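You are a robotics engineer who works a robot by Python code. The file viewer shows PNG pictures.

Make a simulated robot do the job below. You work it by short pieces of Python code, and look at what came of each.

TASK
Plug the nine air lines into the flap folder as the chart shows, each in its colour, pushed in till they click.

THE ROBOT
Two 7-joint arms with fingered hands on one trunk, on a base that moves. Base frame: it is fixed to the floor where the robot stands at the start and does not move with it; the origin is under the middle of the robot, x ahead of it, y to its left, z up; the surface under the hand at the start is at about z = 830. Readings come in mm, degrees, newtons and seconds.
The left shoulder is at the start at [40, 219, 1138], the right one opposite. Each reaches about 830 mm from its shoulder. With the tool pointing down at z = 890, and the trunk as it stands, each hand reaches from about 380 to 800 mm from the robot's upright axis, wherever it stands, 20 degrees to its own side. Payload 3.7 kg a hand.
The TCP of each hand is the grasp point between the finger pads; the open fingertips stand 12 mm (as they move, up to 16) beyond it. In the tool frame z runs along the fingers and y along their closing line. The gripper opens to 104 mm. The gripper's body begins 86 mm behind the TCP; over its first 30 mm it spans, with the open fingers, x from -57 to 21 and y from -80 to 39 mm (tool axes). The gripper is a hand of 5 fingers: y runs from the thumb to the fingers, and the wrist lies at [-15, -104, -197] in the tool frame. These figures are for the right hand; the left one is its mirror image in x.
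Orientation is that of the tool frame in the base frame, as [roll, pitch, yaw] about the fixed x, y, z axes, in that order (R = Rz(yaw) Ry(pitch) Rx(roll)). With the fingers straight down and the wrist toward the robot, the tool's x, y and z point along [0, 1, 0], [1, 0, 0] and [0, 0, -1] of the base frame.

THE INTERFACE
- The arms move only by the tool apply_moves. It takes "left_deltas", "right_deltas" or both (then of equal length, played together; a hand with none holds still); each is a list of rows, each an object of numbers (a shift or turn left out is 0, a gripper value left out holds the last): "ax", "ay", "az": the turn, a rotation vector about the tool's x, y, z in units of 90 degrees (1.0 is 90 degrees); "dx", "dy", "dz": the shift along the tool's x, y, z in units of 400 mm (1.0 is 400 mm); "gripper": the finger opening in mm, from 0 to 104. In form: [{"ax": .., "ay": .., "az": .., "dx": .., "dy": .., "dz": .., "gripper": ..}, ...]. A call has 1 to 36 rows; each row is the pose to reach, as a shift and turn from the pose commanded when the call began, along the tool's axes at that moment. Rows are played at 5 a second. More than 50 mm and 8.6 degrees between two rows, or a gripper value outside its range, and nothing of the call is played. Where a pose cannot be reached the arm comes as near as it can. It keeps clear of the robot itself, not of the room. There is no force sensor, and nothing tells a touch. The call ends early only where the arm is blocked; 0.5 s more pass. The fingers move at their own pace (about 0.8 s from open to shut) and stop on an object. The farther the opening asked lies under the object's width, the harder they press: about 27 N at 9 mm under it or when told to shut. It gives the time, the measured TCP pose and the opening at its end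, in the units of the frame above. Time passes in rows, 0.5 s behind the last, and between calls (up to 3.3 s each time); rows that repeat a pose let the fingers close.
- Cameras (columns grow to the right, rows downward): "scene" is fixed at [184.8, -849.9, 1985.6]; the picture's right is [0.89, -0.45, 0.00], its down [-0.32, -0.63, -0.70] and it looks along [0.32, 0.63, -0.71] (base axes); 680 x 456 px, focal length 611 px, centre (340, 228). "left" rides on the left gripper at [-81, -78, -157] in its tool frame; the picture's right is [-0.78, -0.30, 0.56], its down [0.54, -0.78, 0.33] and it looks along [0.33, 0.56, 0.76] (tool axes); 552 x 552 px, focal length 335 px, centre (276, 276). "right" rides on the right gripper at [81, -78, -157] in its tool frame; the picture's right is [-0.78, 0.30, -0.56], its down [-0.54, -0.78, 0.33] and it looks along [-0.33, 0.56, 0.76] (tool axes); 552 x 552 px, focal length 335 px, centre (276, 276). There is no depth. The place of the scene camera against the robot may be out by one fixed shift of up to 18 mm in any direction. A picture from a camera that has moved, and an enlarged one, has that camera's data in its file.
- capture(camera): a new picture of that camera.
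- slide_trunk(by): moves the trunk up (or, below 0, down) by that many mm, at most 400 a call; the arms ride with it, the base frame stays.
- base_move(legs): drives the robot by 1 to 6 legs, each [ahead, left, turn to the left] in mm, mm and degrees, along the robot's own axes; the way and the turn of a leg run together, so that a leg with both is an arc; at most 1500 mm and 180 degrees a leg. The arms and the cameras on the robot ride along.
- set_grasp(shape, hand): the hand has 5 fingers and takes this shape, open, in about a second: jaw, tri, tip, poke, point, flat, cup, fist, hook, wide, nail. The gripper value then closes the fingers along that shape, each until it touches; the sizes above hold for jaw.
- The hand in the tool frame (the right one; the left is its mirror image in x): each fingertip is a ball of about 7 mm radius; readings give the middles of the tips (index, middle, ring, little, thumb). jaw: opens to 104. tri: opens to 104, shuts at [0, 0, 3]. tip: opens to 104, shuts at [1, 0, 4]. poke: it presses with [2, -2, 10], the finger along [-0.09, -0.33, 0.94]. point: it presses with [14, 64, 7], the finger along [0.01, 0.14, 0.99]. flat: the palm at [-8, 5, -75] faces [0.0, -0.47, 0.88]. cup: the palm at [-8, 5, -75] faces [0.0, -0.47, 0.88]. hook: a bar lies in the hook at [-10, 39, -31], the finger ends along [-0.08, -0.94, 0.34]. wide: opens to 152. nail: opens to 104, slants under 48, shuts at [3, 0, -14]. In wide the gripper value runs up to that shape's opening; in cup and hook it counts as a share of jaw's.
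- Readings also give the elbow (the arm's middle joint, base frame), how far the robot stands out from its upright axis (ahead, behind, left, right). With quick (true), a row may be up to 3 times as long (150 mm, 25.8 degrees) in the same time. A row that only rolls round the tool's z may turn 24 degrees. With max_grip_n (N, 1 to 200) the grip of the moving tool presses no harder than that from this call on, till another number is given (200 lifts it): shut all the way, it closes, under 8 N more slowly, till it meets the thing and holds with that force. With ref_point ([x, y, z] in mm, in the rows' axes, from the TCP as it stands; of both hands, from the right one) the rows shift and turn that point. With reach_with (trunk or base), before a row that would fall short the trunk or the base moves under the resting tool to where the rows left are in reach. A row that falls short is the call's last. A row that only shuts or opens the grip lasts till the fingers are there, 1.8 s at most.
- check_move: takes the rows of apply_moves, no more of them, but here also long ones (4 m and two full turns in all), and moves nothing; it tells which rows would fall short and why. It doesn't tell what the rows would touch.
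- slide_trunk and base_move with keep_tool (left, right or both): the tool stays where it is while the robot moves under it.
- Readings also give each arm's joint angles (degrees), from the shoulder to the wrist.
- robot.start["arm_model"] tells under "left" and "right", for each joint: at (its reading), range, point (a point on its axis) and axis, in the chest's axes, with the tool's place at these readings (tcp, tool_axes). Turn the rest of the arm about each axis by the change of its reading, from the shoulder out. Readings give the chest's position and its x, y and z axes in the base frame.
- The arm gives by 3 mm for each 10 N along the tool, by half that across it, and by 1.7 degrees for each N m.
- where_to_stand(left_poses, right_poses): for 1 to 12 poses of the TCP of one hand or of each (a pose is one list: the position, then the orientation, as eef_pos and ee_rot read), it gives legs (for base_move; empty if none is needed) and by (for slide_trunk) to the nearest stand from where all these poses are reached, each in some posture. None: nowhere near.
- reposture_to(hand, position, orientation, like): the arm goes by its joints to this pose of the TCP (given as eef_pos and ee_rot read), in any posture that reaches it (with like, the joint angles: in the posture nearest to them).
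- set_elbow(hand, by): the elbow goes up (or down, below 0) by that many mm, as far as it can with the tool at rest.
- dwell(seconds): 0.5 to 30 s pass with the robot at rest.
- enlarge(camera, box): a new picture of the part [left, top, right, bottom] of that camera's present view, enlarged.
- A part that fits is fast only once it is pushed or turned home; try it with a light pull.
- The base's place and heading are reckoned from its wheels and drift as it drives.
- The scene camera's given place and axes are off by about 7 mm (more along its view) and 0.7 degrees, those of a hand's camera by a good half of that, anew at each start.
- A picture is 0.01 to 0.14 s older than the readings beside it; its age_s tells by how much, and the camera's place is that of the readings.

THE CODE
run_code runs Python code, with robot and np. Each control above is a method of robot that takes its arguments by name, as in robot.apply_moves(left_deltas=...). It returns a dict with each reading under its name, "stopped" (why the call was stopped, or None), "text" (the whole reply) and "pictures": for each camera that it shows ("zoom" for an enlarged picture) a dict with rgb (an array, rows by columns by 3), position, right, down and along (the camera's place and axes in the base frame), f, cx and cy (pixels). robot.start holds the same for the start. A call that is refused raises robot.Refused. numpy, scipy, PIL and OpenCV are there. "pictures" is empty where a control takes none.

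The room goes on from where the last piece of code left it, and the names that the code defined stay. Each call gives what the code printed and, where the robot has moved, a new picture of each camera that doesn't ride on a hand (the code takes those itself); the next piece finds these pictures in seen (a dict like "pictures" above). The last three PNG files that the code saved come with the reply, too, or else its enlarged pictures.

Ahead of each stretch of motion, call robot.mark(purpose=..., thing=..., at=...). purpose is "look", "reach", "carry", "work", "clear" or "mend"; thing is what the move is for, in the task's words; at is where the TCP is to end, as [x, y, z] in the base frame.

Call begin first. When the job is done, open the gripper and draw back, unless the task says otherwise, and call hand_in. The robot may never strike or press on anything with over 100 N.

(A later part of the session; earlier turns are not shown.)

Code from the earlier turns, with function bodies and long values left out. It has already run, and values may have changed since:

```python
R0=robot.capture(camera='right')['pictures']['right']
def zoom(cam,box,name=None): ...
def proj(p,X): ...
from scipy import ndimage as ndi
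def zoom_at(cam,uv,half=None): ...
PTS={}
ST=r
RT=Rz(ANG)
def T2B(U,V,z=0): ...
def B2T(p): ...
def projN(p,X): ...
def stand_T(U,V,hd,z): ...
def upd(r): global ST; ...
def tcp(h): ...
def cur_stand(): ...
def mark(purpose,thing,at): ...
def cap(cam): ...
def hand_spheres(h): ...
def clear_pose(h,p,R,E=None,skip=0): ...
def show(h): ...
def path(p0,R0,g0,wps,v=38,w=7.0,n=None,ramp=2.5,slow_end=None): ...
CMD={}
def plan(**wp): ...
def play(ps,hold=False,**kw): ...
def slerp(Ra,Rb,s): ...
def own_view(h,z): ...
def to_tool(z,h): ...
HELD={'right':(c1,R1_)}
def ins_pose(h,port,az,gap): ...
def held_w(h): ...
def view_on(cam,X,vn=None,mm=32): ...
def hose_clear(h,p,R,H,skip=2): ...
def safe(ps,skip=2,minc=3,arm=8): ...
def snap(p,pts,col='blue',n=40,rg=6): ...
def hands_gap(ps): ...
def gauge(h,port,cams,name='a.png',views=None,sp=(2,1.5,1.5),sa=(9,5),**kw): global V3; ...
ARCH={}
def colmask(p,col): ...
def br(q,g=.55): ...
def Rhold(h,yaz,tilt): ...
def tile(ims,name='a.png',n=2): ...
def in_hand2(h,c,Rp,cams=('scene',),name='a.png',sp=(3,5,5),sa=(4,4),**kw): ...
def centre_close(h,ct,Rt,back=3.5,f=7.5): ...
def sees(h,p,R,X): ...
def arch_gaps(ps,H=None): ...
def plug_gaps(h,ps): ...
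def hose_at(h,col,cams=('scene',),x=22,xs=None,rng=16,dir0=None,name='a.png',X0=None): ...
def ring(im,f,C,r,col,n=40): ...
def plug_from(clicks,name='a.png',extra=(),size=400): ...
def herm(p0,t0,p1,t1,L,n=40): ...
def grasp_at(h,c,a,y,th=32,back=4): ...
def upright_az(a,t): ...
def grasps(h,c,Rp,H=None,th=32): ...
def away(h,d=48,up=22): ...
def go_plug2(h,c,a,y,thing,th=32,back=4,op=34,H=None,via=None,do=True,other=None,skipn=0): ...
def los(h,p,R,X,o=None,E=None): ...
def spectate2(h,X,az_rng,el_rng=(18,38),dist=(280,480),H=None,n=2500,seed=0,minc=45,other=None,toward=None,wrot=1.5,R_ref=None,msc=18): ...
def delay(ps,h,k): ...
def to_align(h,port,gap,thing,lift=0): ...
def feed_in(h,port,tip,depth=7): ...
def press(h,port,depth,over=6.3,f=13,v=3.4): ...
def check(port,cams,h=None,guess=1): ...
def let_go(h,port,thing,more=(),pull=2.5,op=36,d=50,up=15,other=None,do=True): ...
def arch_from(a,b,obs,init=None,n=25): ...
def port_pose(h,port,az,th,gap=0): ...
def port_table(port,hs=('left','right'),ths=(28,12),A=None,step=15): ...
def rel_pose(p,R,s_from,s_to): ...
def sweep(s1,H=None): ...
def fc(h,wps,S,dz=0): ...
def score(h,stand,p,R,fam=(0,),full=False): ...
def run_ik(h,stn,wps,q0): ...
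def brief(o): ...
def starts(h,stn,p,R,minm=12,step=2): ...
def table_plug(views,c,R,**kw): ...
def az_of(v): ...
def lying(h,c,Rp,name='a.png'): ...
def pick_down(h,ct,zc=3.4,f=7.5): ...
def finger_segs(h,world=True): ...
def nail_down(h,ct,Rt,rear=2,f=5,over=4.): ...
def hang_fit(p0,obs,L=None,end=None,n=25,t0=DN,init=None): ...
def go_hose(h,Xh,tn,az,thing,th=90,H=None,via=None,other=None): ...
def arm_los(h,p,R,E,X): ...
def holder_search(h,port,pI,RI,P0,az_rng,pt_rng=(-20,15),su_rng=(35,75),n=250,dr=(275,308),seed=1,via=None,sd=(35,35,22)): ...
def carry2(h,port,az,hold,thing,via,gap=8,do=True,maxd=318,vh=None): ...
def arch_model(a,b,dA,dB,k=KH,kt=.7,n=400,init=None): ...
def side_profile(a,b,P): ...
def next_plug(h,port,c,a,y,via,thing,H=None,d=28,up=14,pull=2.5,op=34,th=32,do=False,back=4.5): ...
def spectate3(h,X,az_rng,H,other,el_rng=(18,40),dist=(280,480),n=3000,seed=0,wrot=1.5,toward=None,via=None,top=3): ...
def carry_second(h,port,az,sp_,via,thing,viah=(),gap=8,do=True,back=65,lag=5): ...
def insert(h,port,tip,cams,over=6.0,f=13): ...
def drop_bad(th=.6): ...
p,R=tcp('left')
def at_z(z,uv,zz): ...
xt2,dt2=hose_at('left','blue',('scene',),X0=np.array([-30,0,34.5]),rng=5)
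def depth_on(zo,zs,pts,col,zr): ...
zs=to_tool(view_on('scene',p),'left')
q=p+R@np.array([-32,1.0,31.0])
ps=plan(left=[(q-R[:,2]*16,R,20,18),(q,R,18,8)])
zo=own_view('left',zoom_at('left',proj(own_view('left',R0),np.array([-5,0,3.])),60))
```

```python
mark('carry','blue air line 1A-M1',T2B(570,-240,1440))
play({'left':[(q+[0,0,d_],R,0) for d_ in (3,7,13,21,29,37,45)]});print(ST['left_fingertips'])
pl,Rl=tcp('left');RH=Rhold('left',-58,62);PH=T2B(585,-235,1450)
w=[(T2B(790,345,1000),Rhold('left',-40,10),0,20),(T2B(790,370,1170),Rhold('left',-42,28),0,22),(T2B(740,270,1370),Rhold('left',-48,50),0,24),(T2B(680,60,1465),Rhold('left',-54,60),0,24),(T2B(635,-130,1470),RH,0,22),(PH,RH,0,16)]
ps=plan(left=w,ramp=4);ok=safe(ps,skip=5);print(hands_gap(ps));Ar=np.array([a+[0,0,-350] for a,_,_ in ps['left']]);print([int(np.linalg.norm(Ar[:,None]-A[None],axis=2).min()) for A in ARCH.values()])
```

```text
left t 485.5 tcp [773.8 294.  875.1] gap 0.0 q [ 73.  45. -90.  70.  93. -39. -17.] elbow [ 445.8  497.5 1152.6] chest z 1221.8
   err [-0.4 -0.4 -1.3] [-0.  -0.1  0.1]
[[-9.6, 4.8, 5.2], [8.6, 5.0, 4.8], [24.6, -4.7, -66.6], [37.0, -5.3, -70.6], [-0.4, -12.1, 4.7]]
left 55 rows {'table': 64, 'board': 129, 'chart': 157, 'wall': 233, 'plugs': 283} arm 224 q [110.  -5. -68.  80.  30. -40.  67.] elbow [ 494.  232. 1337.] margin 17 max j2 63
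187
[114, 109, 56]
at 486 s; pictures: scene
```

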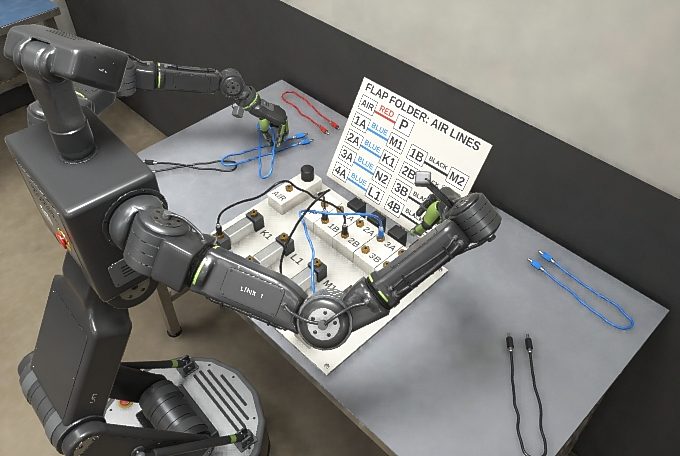

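```python
ps=plan(left=[(a,b,0,v*1.62) for a,b,_,v in w],ramp=4);ok=safe(ps,skip=5)
if ok: play(ps);print(ST['left_fingertips']);tile([br(cap('left'),.8),br(cap('right'),.8)],'a.png',2)
```

```text
left 36 rows {'table': 65, 'board': 131, 'chart': 158, 'wall': 233, 'plugs': 284} arm 225 q [110.  -5. -68.  80.  30. -39.  67.] elbow [ 493.  233. 1338.] margin 17 max j2 63
left t 493.8 tcp [ 587.  -238.1 1447.1] gap 0.0 q [116.  -4. -76.  80.  30. -37.  76.] elbow [ 484.6  246.4 1366.2] chest z 1222.2
   err [ 2.  -3.1 -2.9] [0.3 0.1 0.1]
[[-9.6, 4.8, 5.2], [8.8, 3.8, 4.8], [24.6, -4.7, -66.6], [37.0, -5.3, -70.6], [-1.4, -11.3, 4.8]]
at 495 s; pictures: scene, a.png
```

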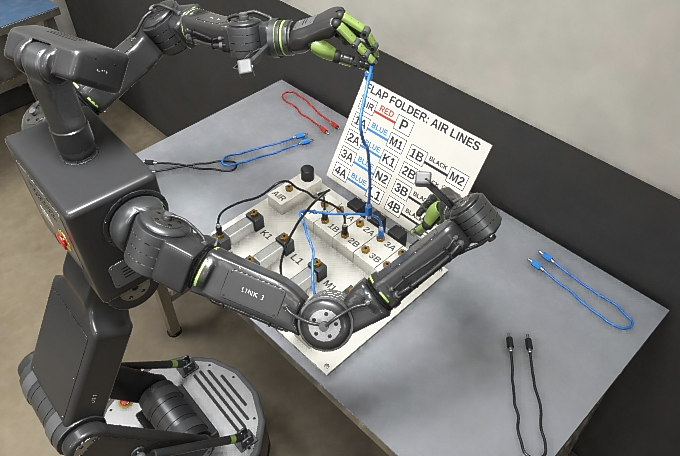

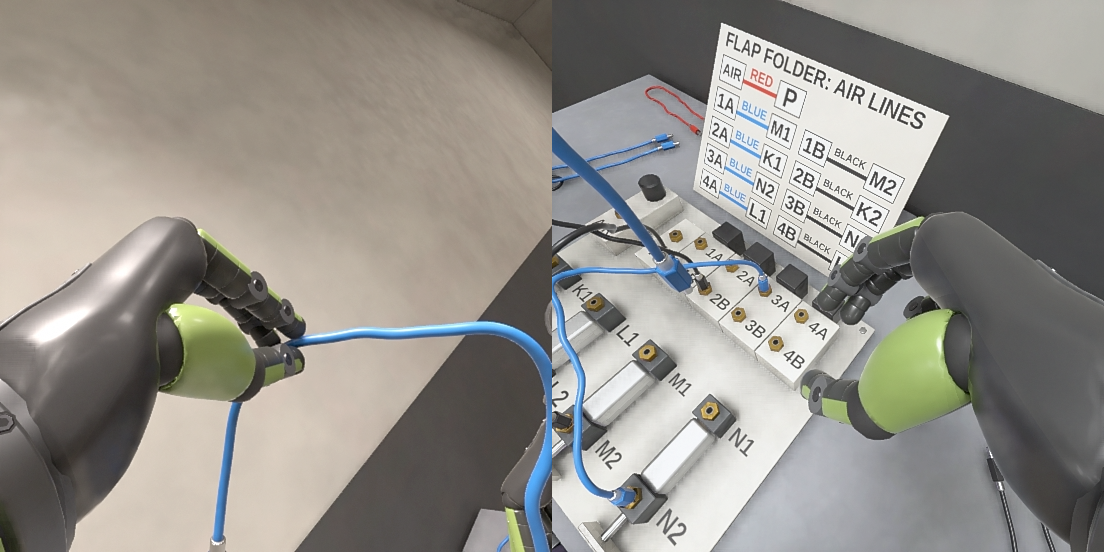

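```python
rr=cap('right');zs=zoom('scene',[320,170,434,246]);tile([br(rr,.8),br(zs,.9)],'a.png',2);print(ST['left_fingertips'])
```

```text
[[-9.6, 4.8, 5.2], [8.8, 3.8, 4.8], [24.6, -4.7, -66.6], [37.0, -5.3, -70.6], [-1.4, -11.3, 4.8]]
at 495 s; pictures: a.png
```

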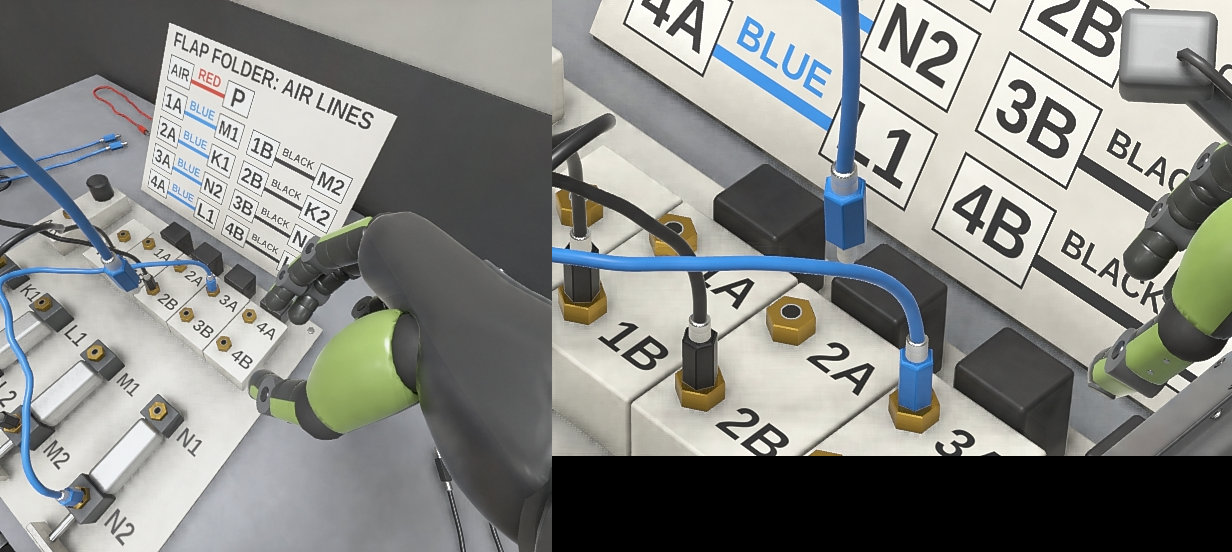

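```python
cA,RA=plug_from([('right',rr,(108,256),(123,273)),('scene',zs,(293,176),(293,216))]);pl,Rl=tcp('left')
Hl=herm(cA-RA[:,0]*23,-RA[:,0],pl,Rl[:,0],357);print((Hl[::6]@RT).round().tolist());ys=grasps('right',cA,RA,Hl);port_table('M1',hs=('right',),ths=(28,22),step=5)
```

```text
clicks [1.6, 1.6] [1.1, 1.1] len 24.4
plug [ 578.6 -258.6 1125.6] axis [0.13, 0.05, -0.99] score [98. 92.]
[[576.0, -260.0, 1148.0], [562.0, -266.0, 1215.0], [545.0, -273.0, 1279.0], [531.0, -280.0, 1338.0], [524.0, -281.0, 1387.0], [533.0, -274.0, 1424.0], [562.0, -254.0, 1444.0]]
0 az 127 reach 29 hands 149 hose (12, 8) room 237 {}
1 az 67 reach 18 hands 125 hose (12, 8) room 237 {}
2 az 7 reach 7 hands 76 hose (12, 8) room 216 {}
5 az -173 reach 4 hands 130 hose (12, 8) room 235 {}
M1 right 28 -15:-30 -10:-20 -5:-10 0:-10 5:-10 10:-16 15:-21 20:-24 25:-23 30:-19 35:-18 40:-15 45:-10 50:-12 55:-18 60:-24 65:-30 70:-30 75:-25 80:-19 85:-13 90:-9 95:-4 100:0 105:6 110:11 115:16 120:20 125:25 130:25 135:22 140:18 145:15 150:12 155:9 160:7 165:5 170:0 175:-5 180:-11 185:-17 190:-21 195:-23 200:-22 205:-22 210:-20
M1 right 22 -15:-40 -10:-33 -5:-24 0:-14 5:-10 10:-12 15:-17 20:-20 25:-21 30:-22 35:-22 40:-21 45:-17 50:-14 55:-19 60:-24 65:-29 70:-33 75:-29 80:-23 85:-17 90:-12 95:-6 100:-2 105:1 110:5 115:9 120:13 125:17 130:21 135:19 140:15 145:12 150:9 155:7 160:5 165:3 170:2 175:-2 180:-8 185:-13 190:-18 195:-23 200:-26 205:-27 210:-24
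at 495 s; pictures: a.png
```

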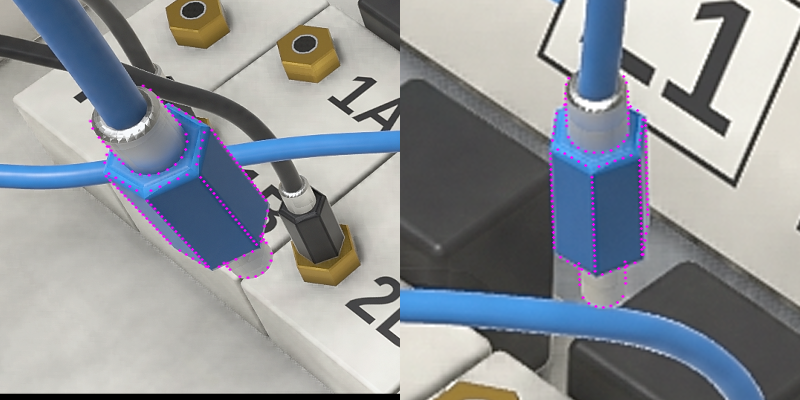

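```python
p,R,ps=go_plug2('right',cA,RA[:,0],ys[0],'lower plug of the blue line 1A-M1',H=Hl,back=4.5)
```

```text
right 9 rows {'table': 313, 'board': 259, 'chart': 295, 'wall': 400, 'plugs': 247} arm 208 q [ 48.  57. -11.  87. 107. -96. -10.] elbow [ 302. -410. 1115.] margin 14 max j2 59
hands 146 {} [100, 84, 63, 49, 40, 29, 21, 15, 12]
right t 497.4 tcp [ 578.4 -261.6 1133.3] gap 35.2 q [ 48.  56. -10.  87. 107. -96. -10.] elbow [ 300.6 -404.1 1116.9] chest z 1222.2
   err [-0.2 -1.3  0.5] [0.  0.1 0. ]
at 498 s; pictures: scene
```

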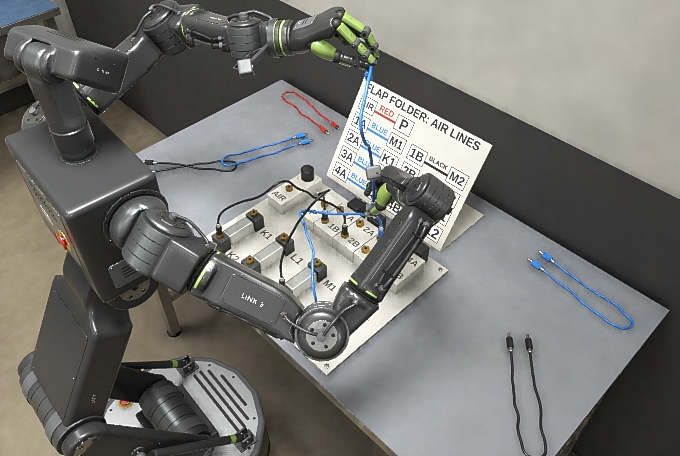

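```python
ct,Rt=in_hand2('right',cA,RA,cams=('scene',))
```

```text
in hand [ 3.2 -5.3  8.5] theta 31.4 ay -0.4 | pinch is back 3.0 off-axis -5.6 side -5.3 score [97. 13.] off [[-0.0, -0.0, -0.0], [0.9, 0.6, -0.0]]
    {'index': [-6.8, -2.9, 29.3], 'middle': [1.9, 11.4, 29.6], 'thumb': [-2.7, 5.8, -19.9]}
at 500 s; pictures: a.png
```

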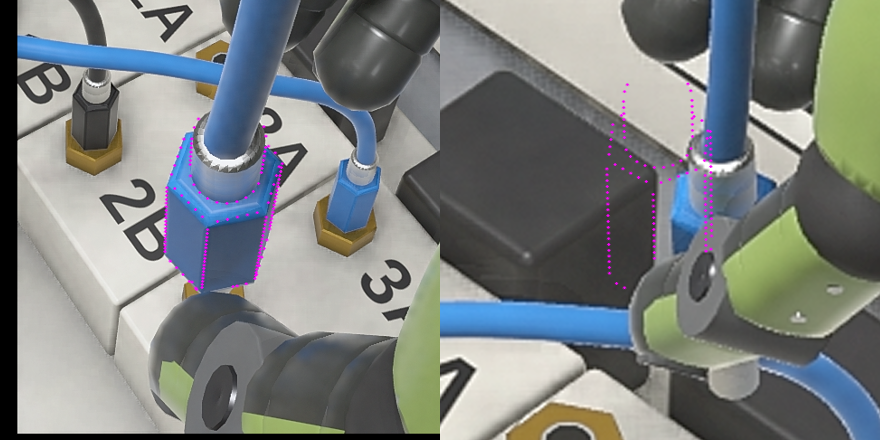

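```python
ct,Rt=in_hand2('right',cA,RA,cams=('scene',),sp=(3,6,6));print(ST['left_fingertips'])
```

```text
in hand [ -4.2 -10.5   4.9] theta 33.2 ay 0.0 | pinch is back 3.8 off-axis 2.6 side -10.5 score [77. 39.] off [[0.0, -0.0, -0.0], [-0.3, -0.3, 0.1]]
    {'index': [-7.6, -10.9, 34.5], 'middle': [1.5, 3.1, 34.8], 'thumb': [-3.7, -2.4, -14.7]}
[[-9.6, 4.8, 5.2], [8.8, 3.8, 4.8], [24.6, -4.7, -66.6], [37.0, -5.3, -70.6], [-1.4, -11.3, 4.8]]
at 503 s; pictures: a.png
```

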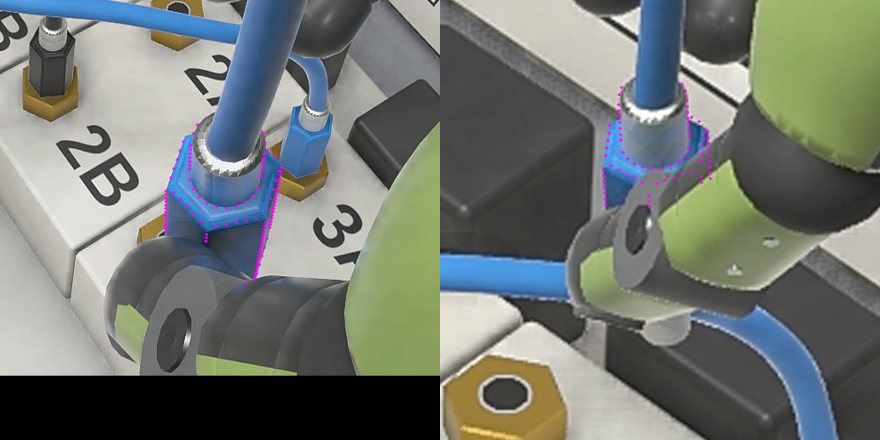

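```python
p,R=tcp('right');ct,Rt=in_hand2('right',p+R@ct,R@Rt,cams=('scene',),sp=(2,4,4))
```

```text
in hand [ -4.1 -10.6   4.7] theta 33.2 ay -0.2 | pinch is back 3.6 off-axis 2.6 side -10.6 score [78. 39.] off [[0.0, 0.0, -0.0], [-0.3, -0.3, 0.1]]
    {'index': [-7.6, -10.9, 34.6], 'middle': [1.5, 3.1, 34.9], 'thumb': [-3.4, -2.4, -14.6]}
at 503 s; pictures: a.png
```

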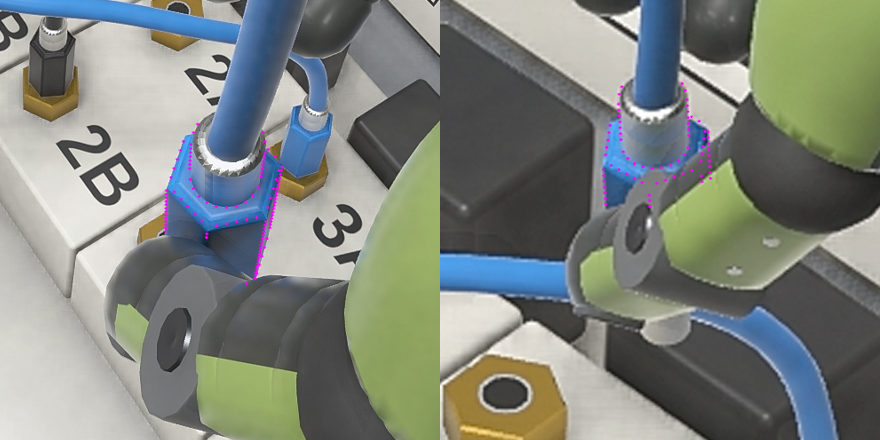

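```python
c,Rp=centre_close('right',ct*[1,.45,1],Rt,back=4.6)
ct,Rt=in_hand2('right',c,Rp,sp=(2,2.5,2.5),sa=(8,5),ax=np.array([0,1.,0]),rolls=(0,-15,15,30));HELD['right']=(ct,Rt)
```

```text
right t 504.2 tcp [ 575.7 -265.4 1133.9] gap 8.1 q [ 47.  57. -10.  86. 107. -97. -10.] elbow [ 297.5 -405.3 1119.3] chest z 1222.2
[8.4, 9.2, 4.0] [-9.9, 7.3, 4.6] [0.8, -15.4, 2.7]
in hand [-0.4 -1.7  8.4] theta 32.3 ay 7.8 | pinch is back 4.4 off-axis -2.5 side -1.7 score [58. 23.] off [[0.0, 0.0, 0.0], [-0.6, -0.3, -0.1]]
    {'index': [-6.8, -5.1, 10.9], 'middle': [3.1, 10.1, 9.0], 'thumb': [-7.3, 2.1, -13.7]}
at 504 s; pictures: scene, a.png
```

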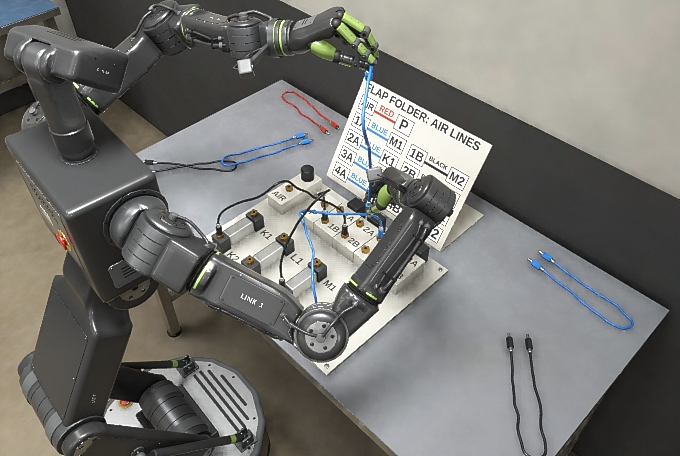

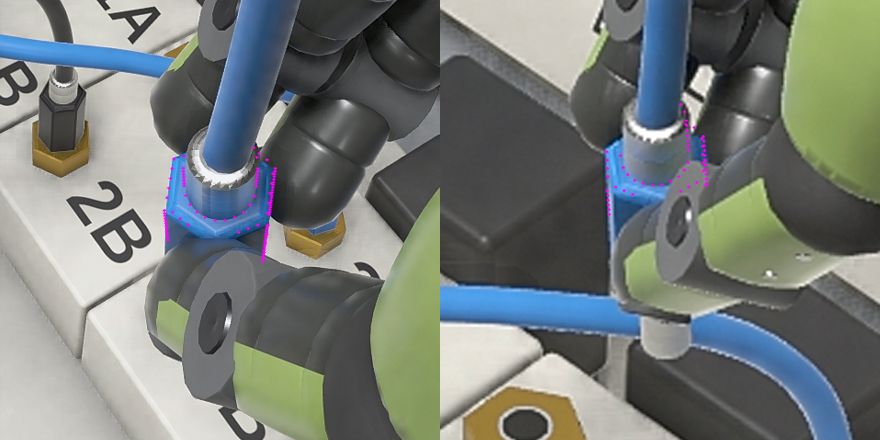

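```python
import inspect
s=cap('scene');l=cap('left');r_=cap('right');tile([br(s,.8),br(l,.8),br(r_,.8)],'a.png',3)
```

```text
at 504 s; pictures: a.png
```

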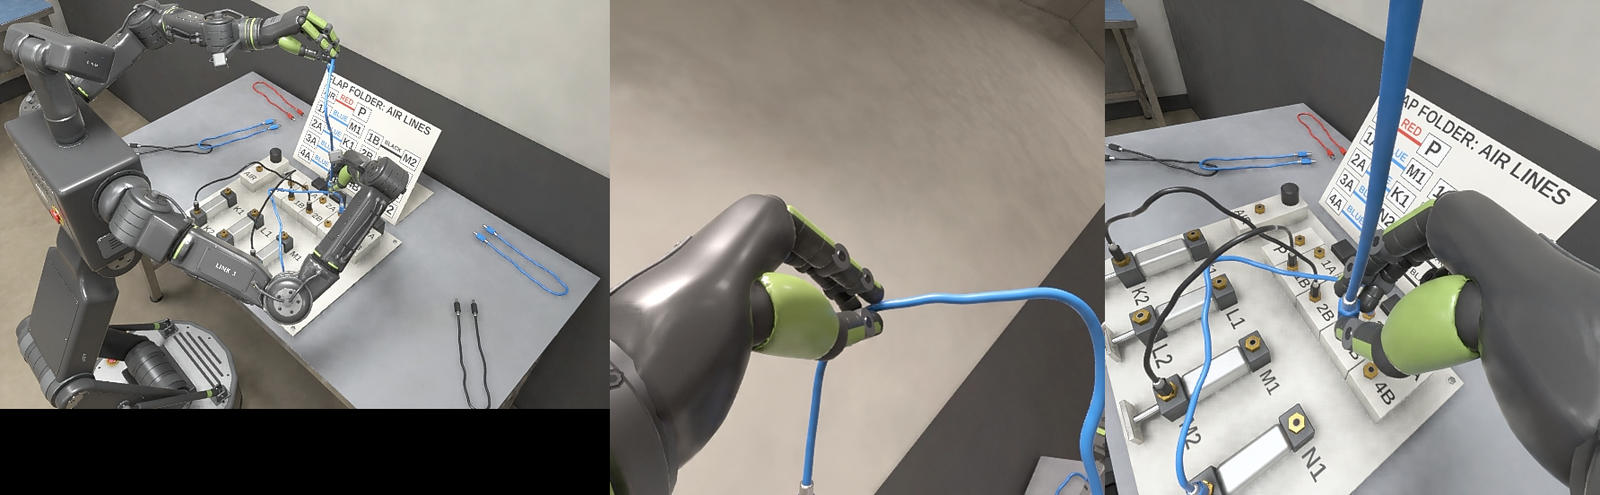

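```python
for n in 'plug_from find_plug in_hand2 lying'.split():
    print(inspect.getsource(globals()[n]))
port_table('M1',hs=('right',),ths=(32,),step=8)
show('left');show('right');print(cur_stand())
for k,A in ARCH.items(): print(k,(A[::8]@RT).round().astype(int).tolist())
print(HELD['right'])
p,R=tcp('right');print(az_of(R) if 'az_of' in globals() else None)
```

```text
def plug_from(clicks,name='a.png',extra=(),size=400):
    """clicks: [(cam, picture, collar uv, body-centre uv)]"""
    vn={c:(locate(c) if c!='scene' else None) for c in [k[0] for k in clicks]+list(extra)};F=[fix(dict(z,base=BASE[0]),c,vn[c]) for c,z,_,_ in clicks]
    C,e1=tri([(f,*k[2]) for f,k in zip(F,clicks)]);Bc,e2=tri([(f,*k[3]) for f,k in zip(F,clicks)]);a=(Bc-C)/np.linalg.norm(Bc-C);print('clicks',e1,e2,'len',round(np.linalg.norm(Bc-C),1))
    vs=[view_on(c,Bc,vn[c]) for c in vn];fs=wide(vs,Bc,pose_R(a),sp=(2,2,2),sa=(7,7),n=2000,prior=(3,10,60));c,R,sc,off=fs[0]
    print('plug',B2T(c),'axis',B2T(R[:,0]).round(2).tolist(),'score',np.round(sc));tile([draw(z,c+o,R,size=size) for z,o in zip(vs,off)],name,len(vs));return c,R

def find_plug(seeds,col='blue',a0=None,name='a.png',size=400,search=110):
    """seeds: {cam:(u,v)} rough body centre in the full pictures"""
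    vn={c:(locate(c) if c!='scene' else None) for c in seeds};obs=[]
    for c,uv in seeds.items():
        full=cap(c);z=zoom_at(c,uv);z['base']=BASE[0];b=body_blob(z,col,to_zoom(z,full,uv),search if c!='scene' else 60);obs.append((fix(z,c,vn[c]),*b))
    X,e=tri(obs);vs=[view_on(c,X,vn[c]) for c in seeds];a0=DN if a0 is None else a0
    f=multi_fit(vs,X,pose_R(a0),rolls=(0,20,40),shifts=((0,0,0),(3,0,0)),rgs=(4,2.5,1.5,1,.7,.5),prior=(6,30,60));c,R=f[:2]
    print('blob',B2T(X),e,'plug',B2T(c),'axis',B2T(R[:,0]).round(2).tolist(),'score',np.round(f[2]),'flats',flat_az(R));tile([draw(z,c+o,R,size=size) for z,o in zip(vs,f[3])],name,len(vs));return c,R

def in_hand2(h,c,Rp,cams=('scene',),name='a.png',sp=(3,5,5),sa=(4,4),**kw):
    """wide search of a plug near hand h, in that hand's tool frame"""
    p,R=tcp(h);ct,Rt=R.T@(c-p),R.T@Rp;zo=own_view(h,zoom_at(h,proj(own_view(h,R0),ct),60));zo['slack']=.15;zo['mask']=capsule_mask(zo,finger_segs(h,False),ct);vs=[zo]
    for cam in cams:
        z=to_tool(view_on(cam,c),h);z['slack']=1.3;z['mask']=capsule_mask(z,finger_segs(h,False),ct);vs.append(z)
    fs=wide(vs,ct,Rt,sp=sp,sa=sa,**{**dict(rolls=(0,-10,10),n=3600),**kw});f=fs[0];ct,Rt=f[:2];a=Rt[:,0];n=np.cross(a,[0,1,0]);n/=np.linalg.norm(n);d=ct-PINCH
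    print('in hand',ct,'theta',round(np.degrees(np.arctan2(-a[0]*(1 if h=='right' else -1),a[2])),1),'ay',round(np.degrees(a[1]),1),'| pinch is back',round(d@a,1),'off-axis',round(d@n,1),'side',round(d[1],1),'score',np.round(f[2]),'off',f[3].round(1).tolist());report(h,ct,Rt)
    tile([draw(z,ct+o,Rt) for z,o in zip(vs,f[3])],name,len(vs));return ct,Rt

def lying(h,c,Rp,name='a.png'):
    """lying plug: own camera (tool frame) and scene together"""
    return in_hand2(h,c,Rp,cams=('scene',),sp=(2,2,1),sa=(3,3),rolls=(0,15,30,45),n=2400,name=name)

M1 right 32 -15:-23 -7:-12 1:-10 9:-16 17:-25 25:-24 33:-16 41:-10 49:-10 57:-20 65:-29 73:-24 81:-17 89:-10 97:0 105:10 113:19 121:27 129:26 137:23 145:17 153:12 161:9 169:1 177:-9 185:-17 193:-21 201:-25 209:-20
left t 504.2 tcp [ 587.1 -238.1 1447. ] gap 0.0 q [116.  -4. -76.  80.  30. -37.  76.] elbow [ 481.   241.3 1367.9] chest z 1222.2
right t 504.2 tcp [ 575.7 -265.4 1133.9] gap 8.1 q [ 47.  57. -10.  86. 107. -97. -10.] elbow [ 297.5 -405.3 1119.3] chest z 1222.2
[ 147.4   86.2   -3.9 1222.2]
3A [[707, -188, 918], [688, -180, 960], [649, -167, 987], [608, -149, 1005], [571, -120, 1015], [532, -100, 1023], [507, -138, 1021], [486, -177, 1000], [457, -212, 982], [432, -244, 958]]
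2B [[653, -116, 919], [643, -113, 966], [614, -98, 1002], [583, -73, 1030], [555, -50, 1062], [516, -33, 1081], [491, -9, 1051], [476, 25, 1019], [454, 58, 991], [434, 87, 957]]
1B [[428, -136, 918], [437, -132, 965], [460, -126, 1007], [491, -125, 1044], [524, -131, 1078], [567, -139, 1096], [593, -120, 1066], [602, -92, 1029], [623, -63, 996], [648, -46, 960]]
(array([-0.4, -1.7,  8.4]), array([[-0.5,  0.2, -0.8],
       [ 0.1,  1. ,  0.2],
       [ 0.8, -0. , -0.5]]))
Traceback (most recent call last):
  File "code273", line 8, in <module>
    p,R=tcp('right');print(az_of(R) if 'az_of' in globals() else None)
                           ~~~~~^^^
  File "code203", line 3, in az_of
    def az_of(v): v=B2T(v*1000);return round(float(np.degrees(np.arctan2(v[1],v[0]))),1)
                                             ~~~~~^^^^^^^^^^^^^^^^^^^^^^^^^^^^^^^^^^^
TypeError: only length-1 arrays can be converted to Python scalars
at 504 s; pictures: none, as the robot has not moved
```

```python
pI,RI=ins_pose('right','M1',125,8);stn=stand_T(*cur_stand());X=PTS['M1']+[0,0,13];A=np.vstack(list(ARCH.values()))
print('pI',B2T(pI),'clear',hose_clear('right',pI,RI,A,0),clear_pose('right',pI,RI,skip=2),'score',score('right',stn,pI,RI))
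print(brief(run_ik('right',stn,[(T2B(545,-185,1000),RI),(pI,RI)],ST['right_joint angles'])), run_ik('right',stn,[(T2B(545,-185,1000),RI),(pI,RI)],ST['right_joint angles'])[-1])
E=T2B(*run_ik('right',stn,[(T2B(545,-185,1000),RI),(pI,RI)],ST['right_joint angles'])[-1][4]);print('scene los right arm',arm_los('right',pI,RI,E,X),los('right',pI,RI,X))
g=np.random.default_rng(0);out=[];q0=np.array(ST['left_joint angles'])
for i in range(400):
    q=T2B(560+g.normal()*35,-165+g.normal()*30,1195+g.normal()*20);ya=g.uniform(-100,-20);ti=g.uniform(10,75);Rq=Rhold('left',ya,ti);d=np.linalg.norm(q-X)
    if not 280<d<312 or hands_gap({'right':[(pI,RI)],'left':[(q,Rq)]})<50 or hose_clear('left',q,Rq,A,0)[0]<25: continue
    s=[sees('left',q,Rq,PTS['M1']+o) for o in ([0,0,15],[0,0,-5],[0,0,35])];v=all(a[2] for a in s)
    o=run_ik('left',stn,[(q,Rq)],q0);E=T2B(*o[-1][4]);L=arm_los('left',q,Rq,E,X)
    out.append((min(o[-1][2],22)+min(L,15)+12*v-99*(o[-1][3]>2),B2T(q).round(),round(ya),round(ti),v,s[0],L,brief(o),q,Rq))
    if len(out)>70: break
out.sort(key=lambda a:-a[0])
for o in out[:10]: print(o[:8])
```

```text
pI [ 541.6 -139.3  924.2] clear (8, 4) {'table': 103, 'board': 54, 'chart': 242, 'wall': 466, 'plugs': 56} score 35.57046256833124
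[58,20,E1074] [56,35,E1037] (array([ 19.8,  51.5, -21.1, 108.4,  82.2, -71.1,  13.3]), np.float64(56.267896258133874), np.float64(35.44769130499279), np.float64(2.4873367418553895e-05), array([ 243.6, -383.2, 1037.4]))
scene los right arm -1 0
(np.float64(48.69099849984045), array([ 580.,  -93., 1199.]), -91, 20, True, (array([474., 427.]), 458, np.True_), 231, '[15,21,E1295]')
(np.float64(48.02435370660497), array([ 572., -151., 1190.]), -84, 12, True, (array([473., 444.]), 443, np.True_), 193, '[4,21,E1327]')
(np.float64(47.97229407622702), array([ 577., -137., 1199.]), -68, 18, True, (array([494., 471.]), 445, np.True_), 212, '[8,20,E1357]')
(np.float64(47.78129068533549), array([ 535., -128., 1201.]), -60, 22, True, (array([460., 482.]), 451, np.True_), 194, '[10,20,E1357]')
(np.float64(47.752840676631806), array([ 607., -165., 1179.]), -79, 11, True, (array([512., 448.]), 428, np.True_), 207, '[2,20,E1319]')
(np.float64(47.19732031228637), array([ 561., -128., 1202.]), -34, 21, True, (array([490., 498.]), 444, np.True_), 205, '[1,20,E1353]')
(np.float64(47.15100890396941), array([ 576., -176., 1191.]), -54, 16, True, (array([482., 516.]), 435, np.True_), 186, '[0,20,E1352]')
(np.float64(46.66999813679077), array([ 572., -173., 1172.]), -55, 11, True, (array([461., 480.]), 425, np.True_), 173, '[0,19,E1348]')
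(np.float64(46.6477362468565), array([ 588., -155., 1177.]), -39, 15, True, (array([483., 501.]), 422, np.True_), 191, '[0,19,E1342]')
(np.float64(46.60376156241611), array([ 569., -183., 1183.]), -73, 11, True, (array([473., 480.]), 435, np.True_), 177, '[1,19,E1341]')
at 504 s; pictures: none, as the robot has not moved
```

```python
for az in range(110,165,5):
    pI,RI=ins_pose('right','M1',az,8);p2,R2=ins_pose('right','M1',az,-14)
    o=run_ik('right',stn,[(T2B(545,-185,1000),RI),(pI,RI)],ST['right_joint angles']);E=T2B(*o[-1][4])
    print(az,{k:(hose_clear('right',pI,RI,B,0),hose_clear('right',p2,R2,B,0)[0]) for k,B in ARCH.items() if k!='2B'},brief(o),'los',arm_los('right',pI,RI,E,X),los('right',pI,RI,X))
print(hand_spheres('right'))
```

```text
110 {'3A': ((6, 7), 12), '1B': ((38, 19), 26)} [62,22,E1083] [60,26,E1042] los -14 -12
115 {'3A': ((11, 7), 17), '1B': ((38, 19), 28)} [60,21,E1080] [59,29,E1041] los -12 0
120 {'3A': ((10, 4), 21), '1B': ((39, 19), 29)} [59,21,E1076] [57,32,E1039] los -7 0
125 {'3A': ((8, 4), 26), '1B': ((40, 19), 30)} [58,20,E1074] [56,35,E1037] los -1 0
130 {'3A': ((7, 4), 28), '1B': ((41, 19), 31)} [57,20,E1071] [54,34,E1035] los 1 1
135 {'3A': ((7, 4), 27), '1B': ((41, 19), 32)} [57,19,E1070] [53,31,E1034] los 1 1
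140 {'3A': ((7, 4), 22), '1B': ((42, 19), 32)} [56,19,E1069] [51,27,E1034] los 1 1
145 {'3A': ((6, 15), 18), '1B': ((42, 19), 33)} [56,18,E1069] [49,24,E1033] los 2 2
150 {'3A': ((1, 15), 14), '1B': ((40, 4), 34)} [56,18,E1069] [48,21,E1034] los 2 2
155 {'3A': ((-3, 15), 11), '1B': ((37, 4), 34)} [56,15,E1070] [46,17,E1035] los 2 2
160 {'3A': ((-8, 15), 9), '1B': ((35, 4), 34)} [55,12,E1071] [45,14,E1036] los 3 3
[[   0.   12.    4.    8.]
 [   0.  -14.    3.    8.]
 [   5.   32.  -15.    9.]
 [  12.   45.  -35.   10.]
 [  12.   30.  -70.   14.]
 [   0.  -32.  -18.    9.]
 [   0.  -45.  -50.   13.]
 [   0.  -45.  -85.   20.]
 [ -11.    5.  -26.    9.]
 [ -12.   30.  -30.   10.]
 [ -28.    3.  -34.    9.]
 [ -29.   28.  -38.   10.]
 [ -49.    3.  -42.    8.]
 [ -49.   24.  -48.    8.]
 [ -45.   18.  -80.   14.]
 [ -15.    0.  -90.   25.]
 [ -15.  -35. -110.   32.]
 [ -15.  -62. -140.   42.]
 [ -15. -104. -197.   62.]
 [  86.  -85. -168.   26.]]
at 504 s; pictures: none, as the robot has not moved
```

```python
def carry3(h,port,az,hold,thing,via,gap=8,do=True,maxd=318,last=(0,0,20)):
    o_='left' if h=='right' else 'right';pI,RI=ins_pose(h,port,az,gap);p0,R0_=tcp(h);q0,Q0=tcp(o_);q,Rq=hold
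    wl=[(P,slerp(R0_,RI,s),0,24) for P,s in via]+[(pI+T2B(*last),RI,0,20),(pI,RI,0,12)];pl_=path(p0,R0_,0,wl);P=np.array([a[0] for a in pl_]);s=np.r_[0,np.cumsum(np.linalg.norm(np.diff(np.vstack([p0,P]),axis=0),axis=1))][1:];s/=s[-1]
    ph=[(P[i]+(q0-p0)*(1-s[i])+(q-pI)*s[i],slerp(Q0,Rq,s[i]),0) for i in range(len(P))];ps={h:pl_,o_:ph}
    ok=safe(ps);ds=[round(float(np.linalg.norm(a[0]-b[0]))) for a,b in zip(pl_,ph)];hg=hands_gap(ps);print(hg,arch_gaps(ps),plug_gaps(h,ps),max(ds),min(ds))
    if do and ok and max(ds)<maxd and hg>25: mark('carry',thing,pI);play(ps);print(ST[h+'_fingertips'][0],ST[h+'_fingertips'][4],ST[o_+'_fingertips'][0],ST[o_+'_fingertips'][4])
    return ps
print(T2B(1,0,0),T2B(0,0,0))
hold=(T2B(590,-155,1183),Rhold('left',-70,16))
print([sees('left',*hold,PTS['M1']+o) for o in ([0,0,15],[0,0,-5],[0,0,35])])
ps=carry3('right','M1',129,hold,'blue line 1A-M1, plug for M1',[(T2B(580,-240,1040),.6),(T2B(566,-182,958),1)],do=False,last=(8,-14,12))
print([hose_clear('right',p,R,ARCH['3A'],0)[0] for p,R,_ in ps['right']])
```

```text
[1.  0.3 0. ] [0. 0. 0.]
[(array([504., 479.]), 427, np.True_), (array([509., 482.]), 446, np.True_), (array([499., 474.]), 407, np.True_)]
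right 15 rows {'table': 103, 'board': 54, 'chart': 234, 'wall': 423, 'plugs': 56} arm 115 q [ 22.  50. -22. 107.  84. -74.  10.] elbow [ 254. -383. 1034.] margin 18 max j2 56
left 15 rows {'table': 361, 'board': 308, 'chart': 348, 'wall': 416, 'plugs': 268} arm 386 q [114.   5. -97.  86.  96. -36.  22.] elbow [ 497.  284. 1349.] margin 19 max j2 4
76 {'r:3A': (0, 4), 'r:2B': (35, 3)} {'3A': 72, '2B': 105, '1B': 109} 313 264
[152, 140, 120, 102, 85, 67, 47, 29, 10, 4, 5, 0, 3, 6, 7]
at 504 s; pictures: scene
```

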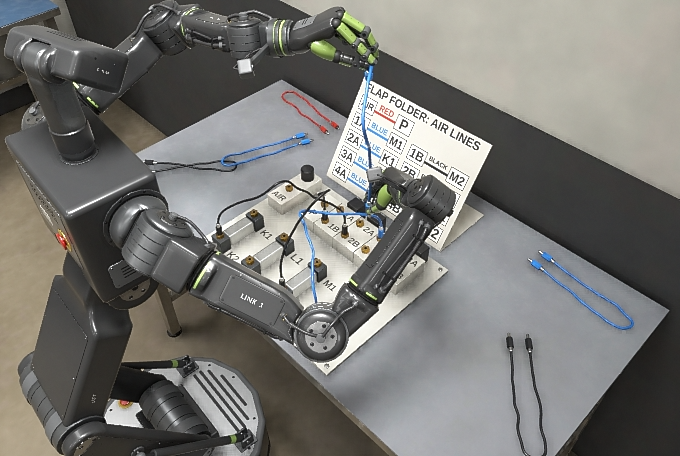

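```python
ps=carry3('right','M1',127,hold,'blue line 1A-M1, plug for M1',[(T2B(572,-240,1030),.6),(T2B(553,-188,945),1)],do=False,last=(2,-16,4))
c_=[hose_clear('right',p,R,ARCH['3A'],0)[0] for p,R,_ in ps['right']];print(c_)
if min(c_)>=4:
    ps=carry3('right','M1',127,hold,'blue line 1A-M1, plug for M1',[(T2B(572,-240,1030),.6),(T2B(553,-188,945),1)],do=True,last=(2,-16,4))
    s=cap('scene');l=cap('left');r_=cap('right');tile([br(s,.8),br(l,.8),br(r_,.8)],'a.png',3)
```

```text
right 15 rows {'table': 103, 'board': 54, 'chart': 240, 'wall': 428, 'plugs': 56} arm 116 q [ 21.  51. -21. 108.  82. -73.  12.] elbow [ 249. -384. 1033.] margin 18 max j2 57
left 15 rows {'table': 361, 'board': 308, 'chart': 348, 'wall': 427, 'plugs': 268} arm 385 q [113.   5. -96.  86.  96. -37.  22.] elbow [ 498.  284. 1347.] margin 19 max j2 4
76 {'r:3A': (8, 4), 'r:2B': (39, 4)} {'3A': 86, '2B': 116, '1B': 109} 313 264
[152, 140, 122, 104, 89, 71, 56, 38, 25, 23, 20, 12, 9, 8, 8]
right 15 rows {'table': 103, 'board': 54, 'chart': 240, 'wall': 428, 'plugs': 56} arm 116 q [ 21.  51. -21. 108.  82. -73.  12.] elbow [ 249. -384. 1033.] margin 18 max j2 57
left 15 rows {'table': 361, 'board': 308, 'chart': 348, 'wall': 427, 'plugs': 268} arm 385 q [113.   5. -96.  86.  96. -37.  22.] elbow [ 498.  284. 1347.] margin 19 max j2 4
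76 {'r:3A': (8, 4), 'r:2B': (39, 4)} {'3A': 86, '2B': 116, '1B': 109} 313 264
right t 508.5 tcp [ 542.4 -139.5  923.7] gap 5.1 q [ 21.  51. -22. 108.  83. -72.  12.] elbow [ 245.8 -383.4 1039.3] chest z 1222.4
   err [ 0.6 -0.3 -0.5] [-0.1  0.1  0.1]
left t 508.5 tcp [ 589.5 -154.1 1183.7] gap 0.0 q [ 117.    4. -100.   86.  100.  -33.   22.] elbow [ 488.4  287.4 1362.2] chest z 1222.4
   err [-0.5  0.9  0.7] [-0.4 -0.  -0. ]
[8.6, 9.8, 5.1] [0.6, -14.4, 2.5] [-9.6, 4.8, 5.2] [-1.4, -11.3, 4.8]
at 509 s; pictures: scene, a.png
```

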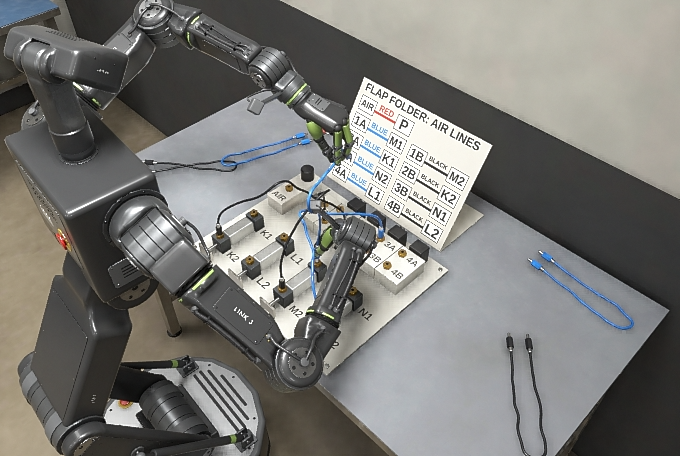

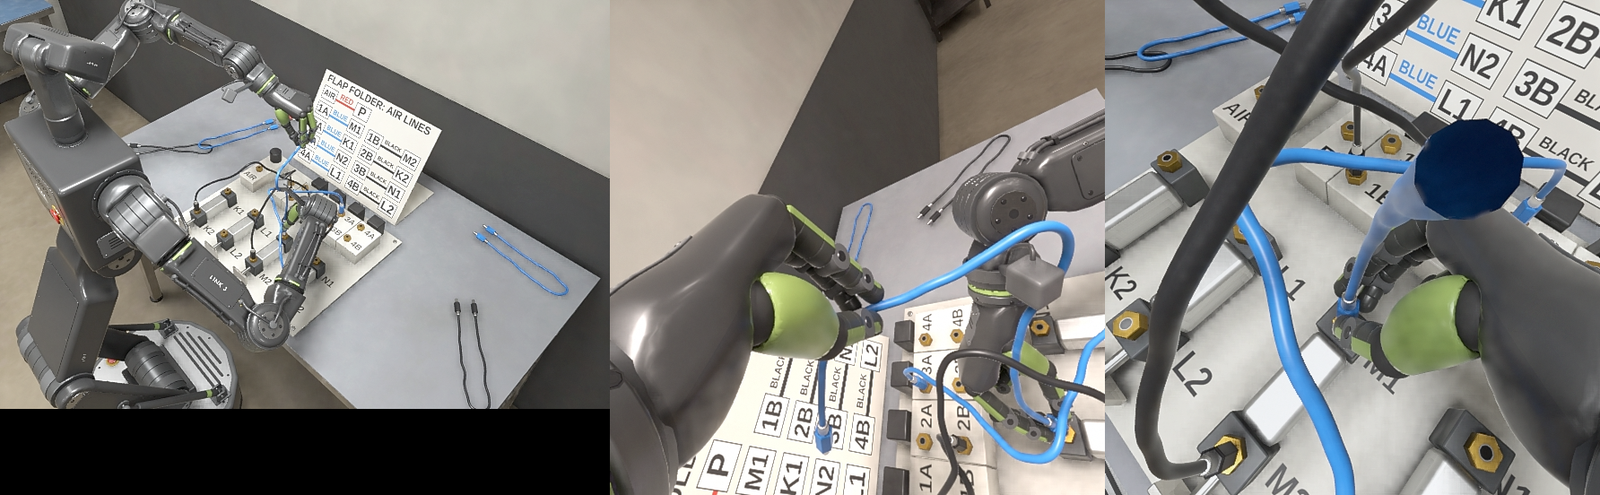

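```python
print(ST['right_fingertips'])
tip,Rp=gauge('right','M1',('left','scene'),sp=(2.5,2.5,2.5),sa=(10,6))
```

```text
[[8.6, 9.8, 5.1], [-8.6, 8.2, 3.9], [-25.3, -4.8, -66.0], [-37.3, -5.9, -70.8], [0.6, -14.4, 2.5]]
tip-port (U,V,z) [-4.26, -3.57, 6.51] tilt [-9.1 -4.8] score [43. 43.] in hand [-1.7 -2.4  9.3] theta 32.9 ay -2.3
   others [([-4.2, -3.5, 6.5], 86), ([-4.3, -3.6, 6.5], 85), ([-4.5, -3.8, 6.7], 82)]
at 509 s; pictures: a.png
```

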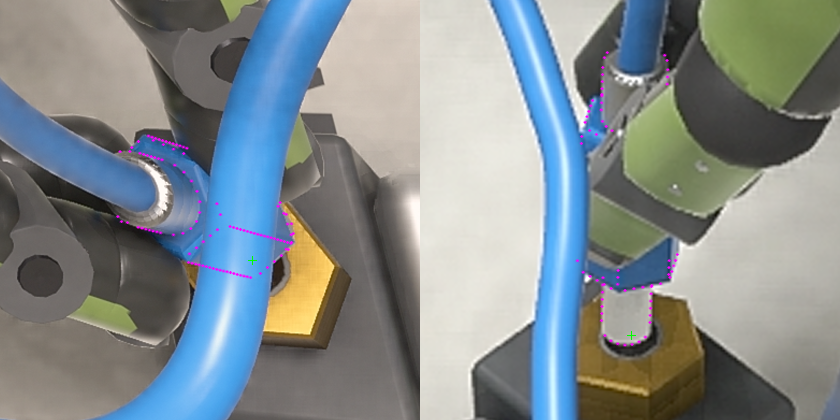

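```python
tip,Rp=gauge('right','M1',('left','scene','right'),sp=(1,1,1),sa=(4,4),name='b.png')
if np.hypot(*(B2T(tip-PTS['M1'])[:2]-[-4.3,-3.6]))<1.5:
    to_align('right','M1',4,'blue line 1A-M1, plug into M1')
    tip,Rp=gauge('right','M1',('left','scene','right'),sp=(1,1,1),sa=(4,4))
```

```text
tip-port (U,V,z) [-4.23, -3.58, 6.5] tilt [-9.  -4.8] score [44. 43. 35.] in hand [-1.8 -2.4  9.3] theta 32.9 ay -2.3
   others [([-4.2, -3.5, 6.4], 122), ([-4.3, -3.3, 6.3], 118), ([-4.4, -4.0, 6.7], 116)]
right 3 rows {'table': 101, 'board': 51, 'chart': 241, 'wall': 465, 'plugs': 58} arm 104 q [ 11.  52. -16. 110.  86. -62.   3.] elbow [ 217. -388. 1029.] margin 33 max j2 51
88 {'r:3A': (8, 4)}
right t 509.6 tcp [ 541.  -141.6  922.8] gap 5.1 q [ 11.  52. -15. 110.  87. -62.   2.] elbow [ 213.9 -388.5 1033.5] chest z 1222.4
   err [ 0.1 -2.7  0.7] [0.1 0.1 0.1]
tip-port (U,V,z) [-0.87, 0.1, 3.74] tilt [-1.3  0.6] score [21. 23. 50.] in hand [-0.3 -1.7 11.5] theta 32.0 ay -3.2
   others [([-0.7, -1.3, 4.0], 92), ([-1.6, -0.4, 4.1], 92), ([-0.7, -0.2, 3.7], 87)]
at 510 s; pictures: scene, b.png, a.png
```

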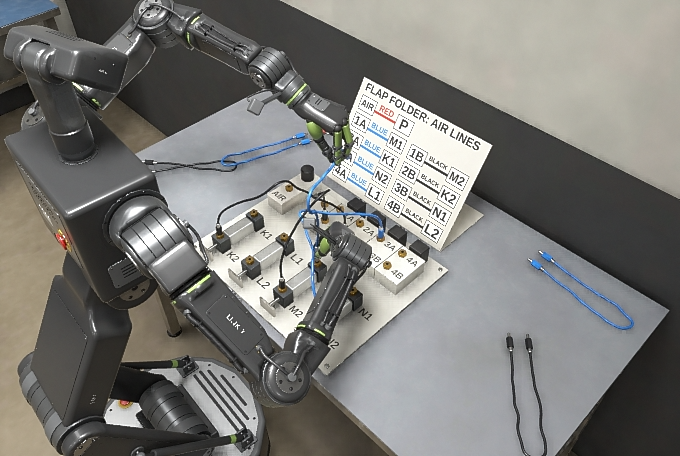

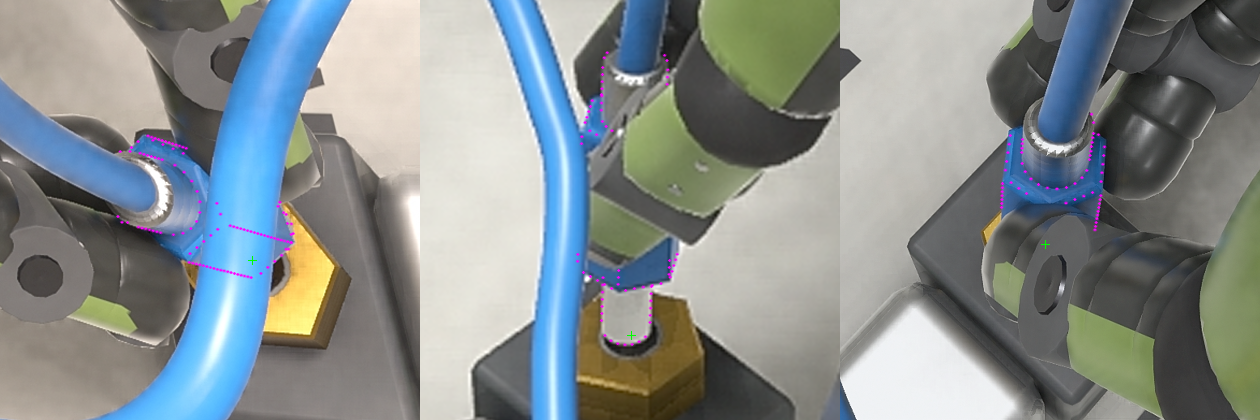

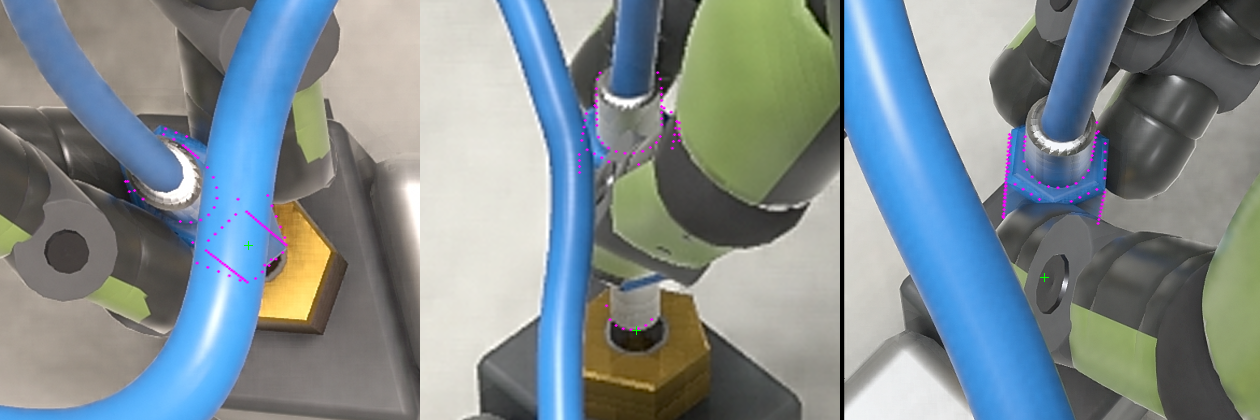

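```python
r=robot.capture(camera='scene');print([k for k in r if k!='pictures'][:30])
if 'right_eef_pos' in r: upd(r)
print(B2T(tcp('right')[0]-CMD['right'][0]))
tip,Rp=gauge('right','M1',('left','scene','right'),sp=(1.5,1.5,1.5),sa=(3,3))
```

```text
['stopped', 'text', 'taken']
[ 0.1 -2.7  0.7]
tip-port (U,V,z) [-0.88, 0.07, 3.69] tilt [-1.4  0.5] score [23. 13. 50.] in hand [-0.3 -1.7 11.5] theta 32.0 ay -3.3
   others [([-1.0, 0.0, 3.8], 86), ([-0.9, 0.0, 3.5], 86), ([-0.8, -1.3, 4.0], 78)]
at 510 s; pictures: a.png
```

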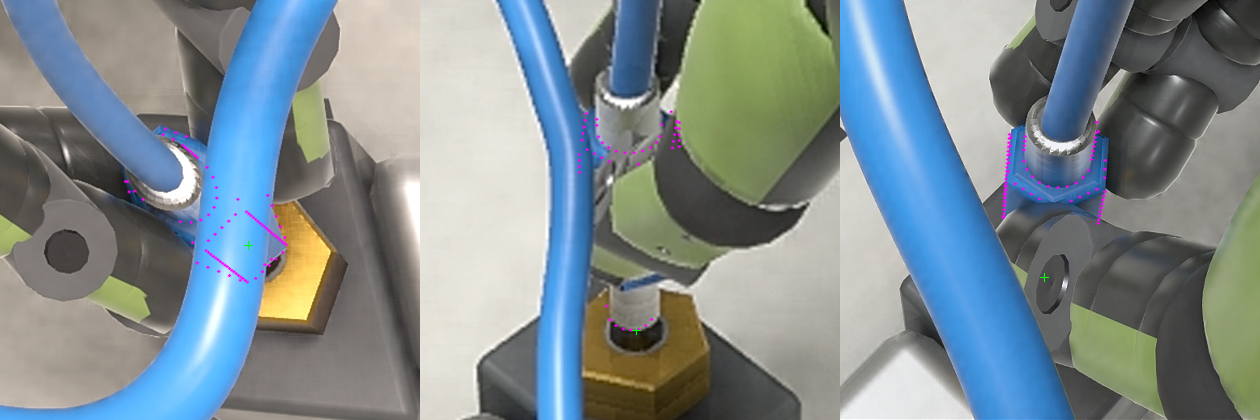

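```python
c,Rp=held_w('right');p,R=CMD['right'];HELD['right']=(R.T@(c-p),R.T@Rp);print(HELD['right'][0])
mark('work','blue line 1A-M1, plug into M1',p-[0,0,18])
insert('right','M1',tip,('left','scene','right'))
```

```text
[-2.  -2.7  9.6]
tcp [ 543.  -139.4  913.6] lag [ 1.2 -0.4  2.2] tips [8.6, 9.8, 5.1] [-8.3, 7.6, 3.8] [1.1, -13.8, 3.5]
tip-port (U,V,z) [-1.47, -1.37, -4.14] tilt [-2.8 -1.8] score [17. 23. 45.] in hand [-0.8 -4.4  9.5] theta 33.5 ay -5.5
   others [([5.0, 3.5, -4.6], 80), ([-0.4, 0.2, -4.6], 76), ([-0.6, 0.2, -4.3], 76)]
NOT PRESSED
at 511 s; pictures: scene, b.png
```

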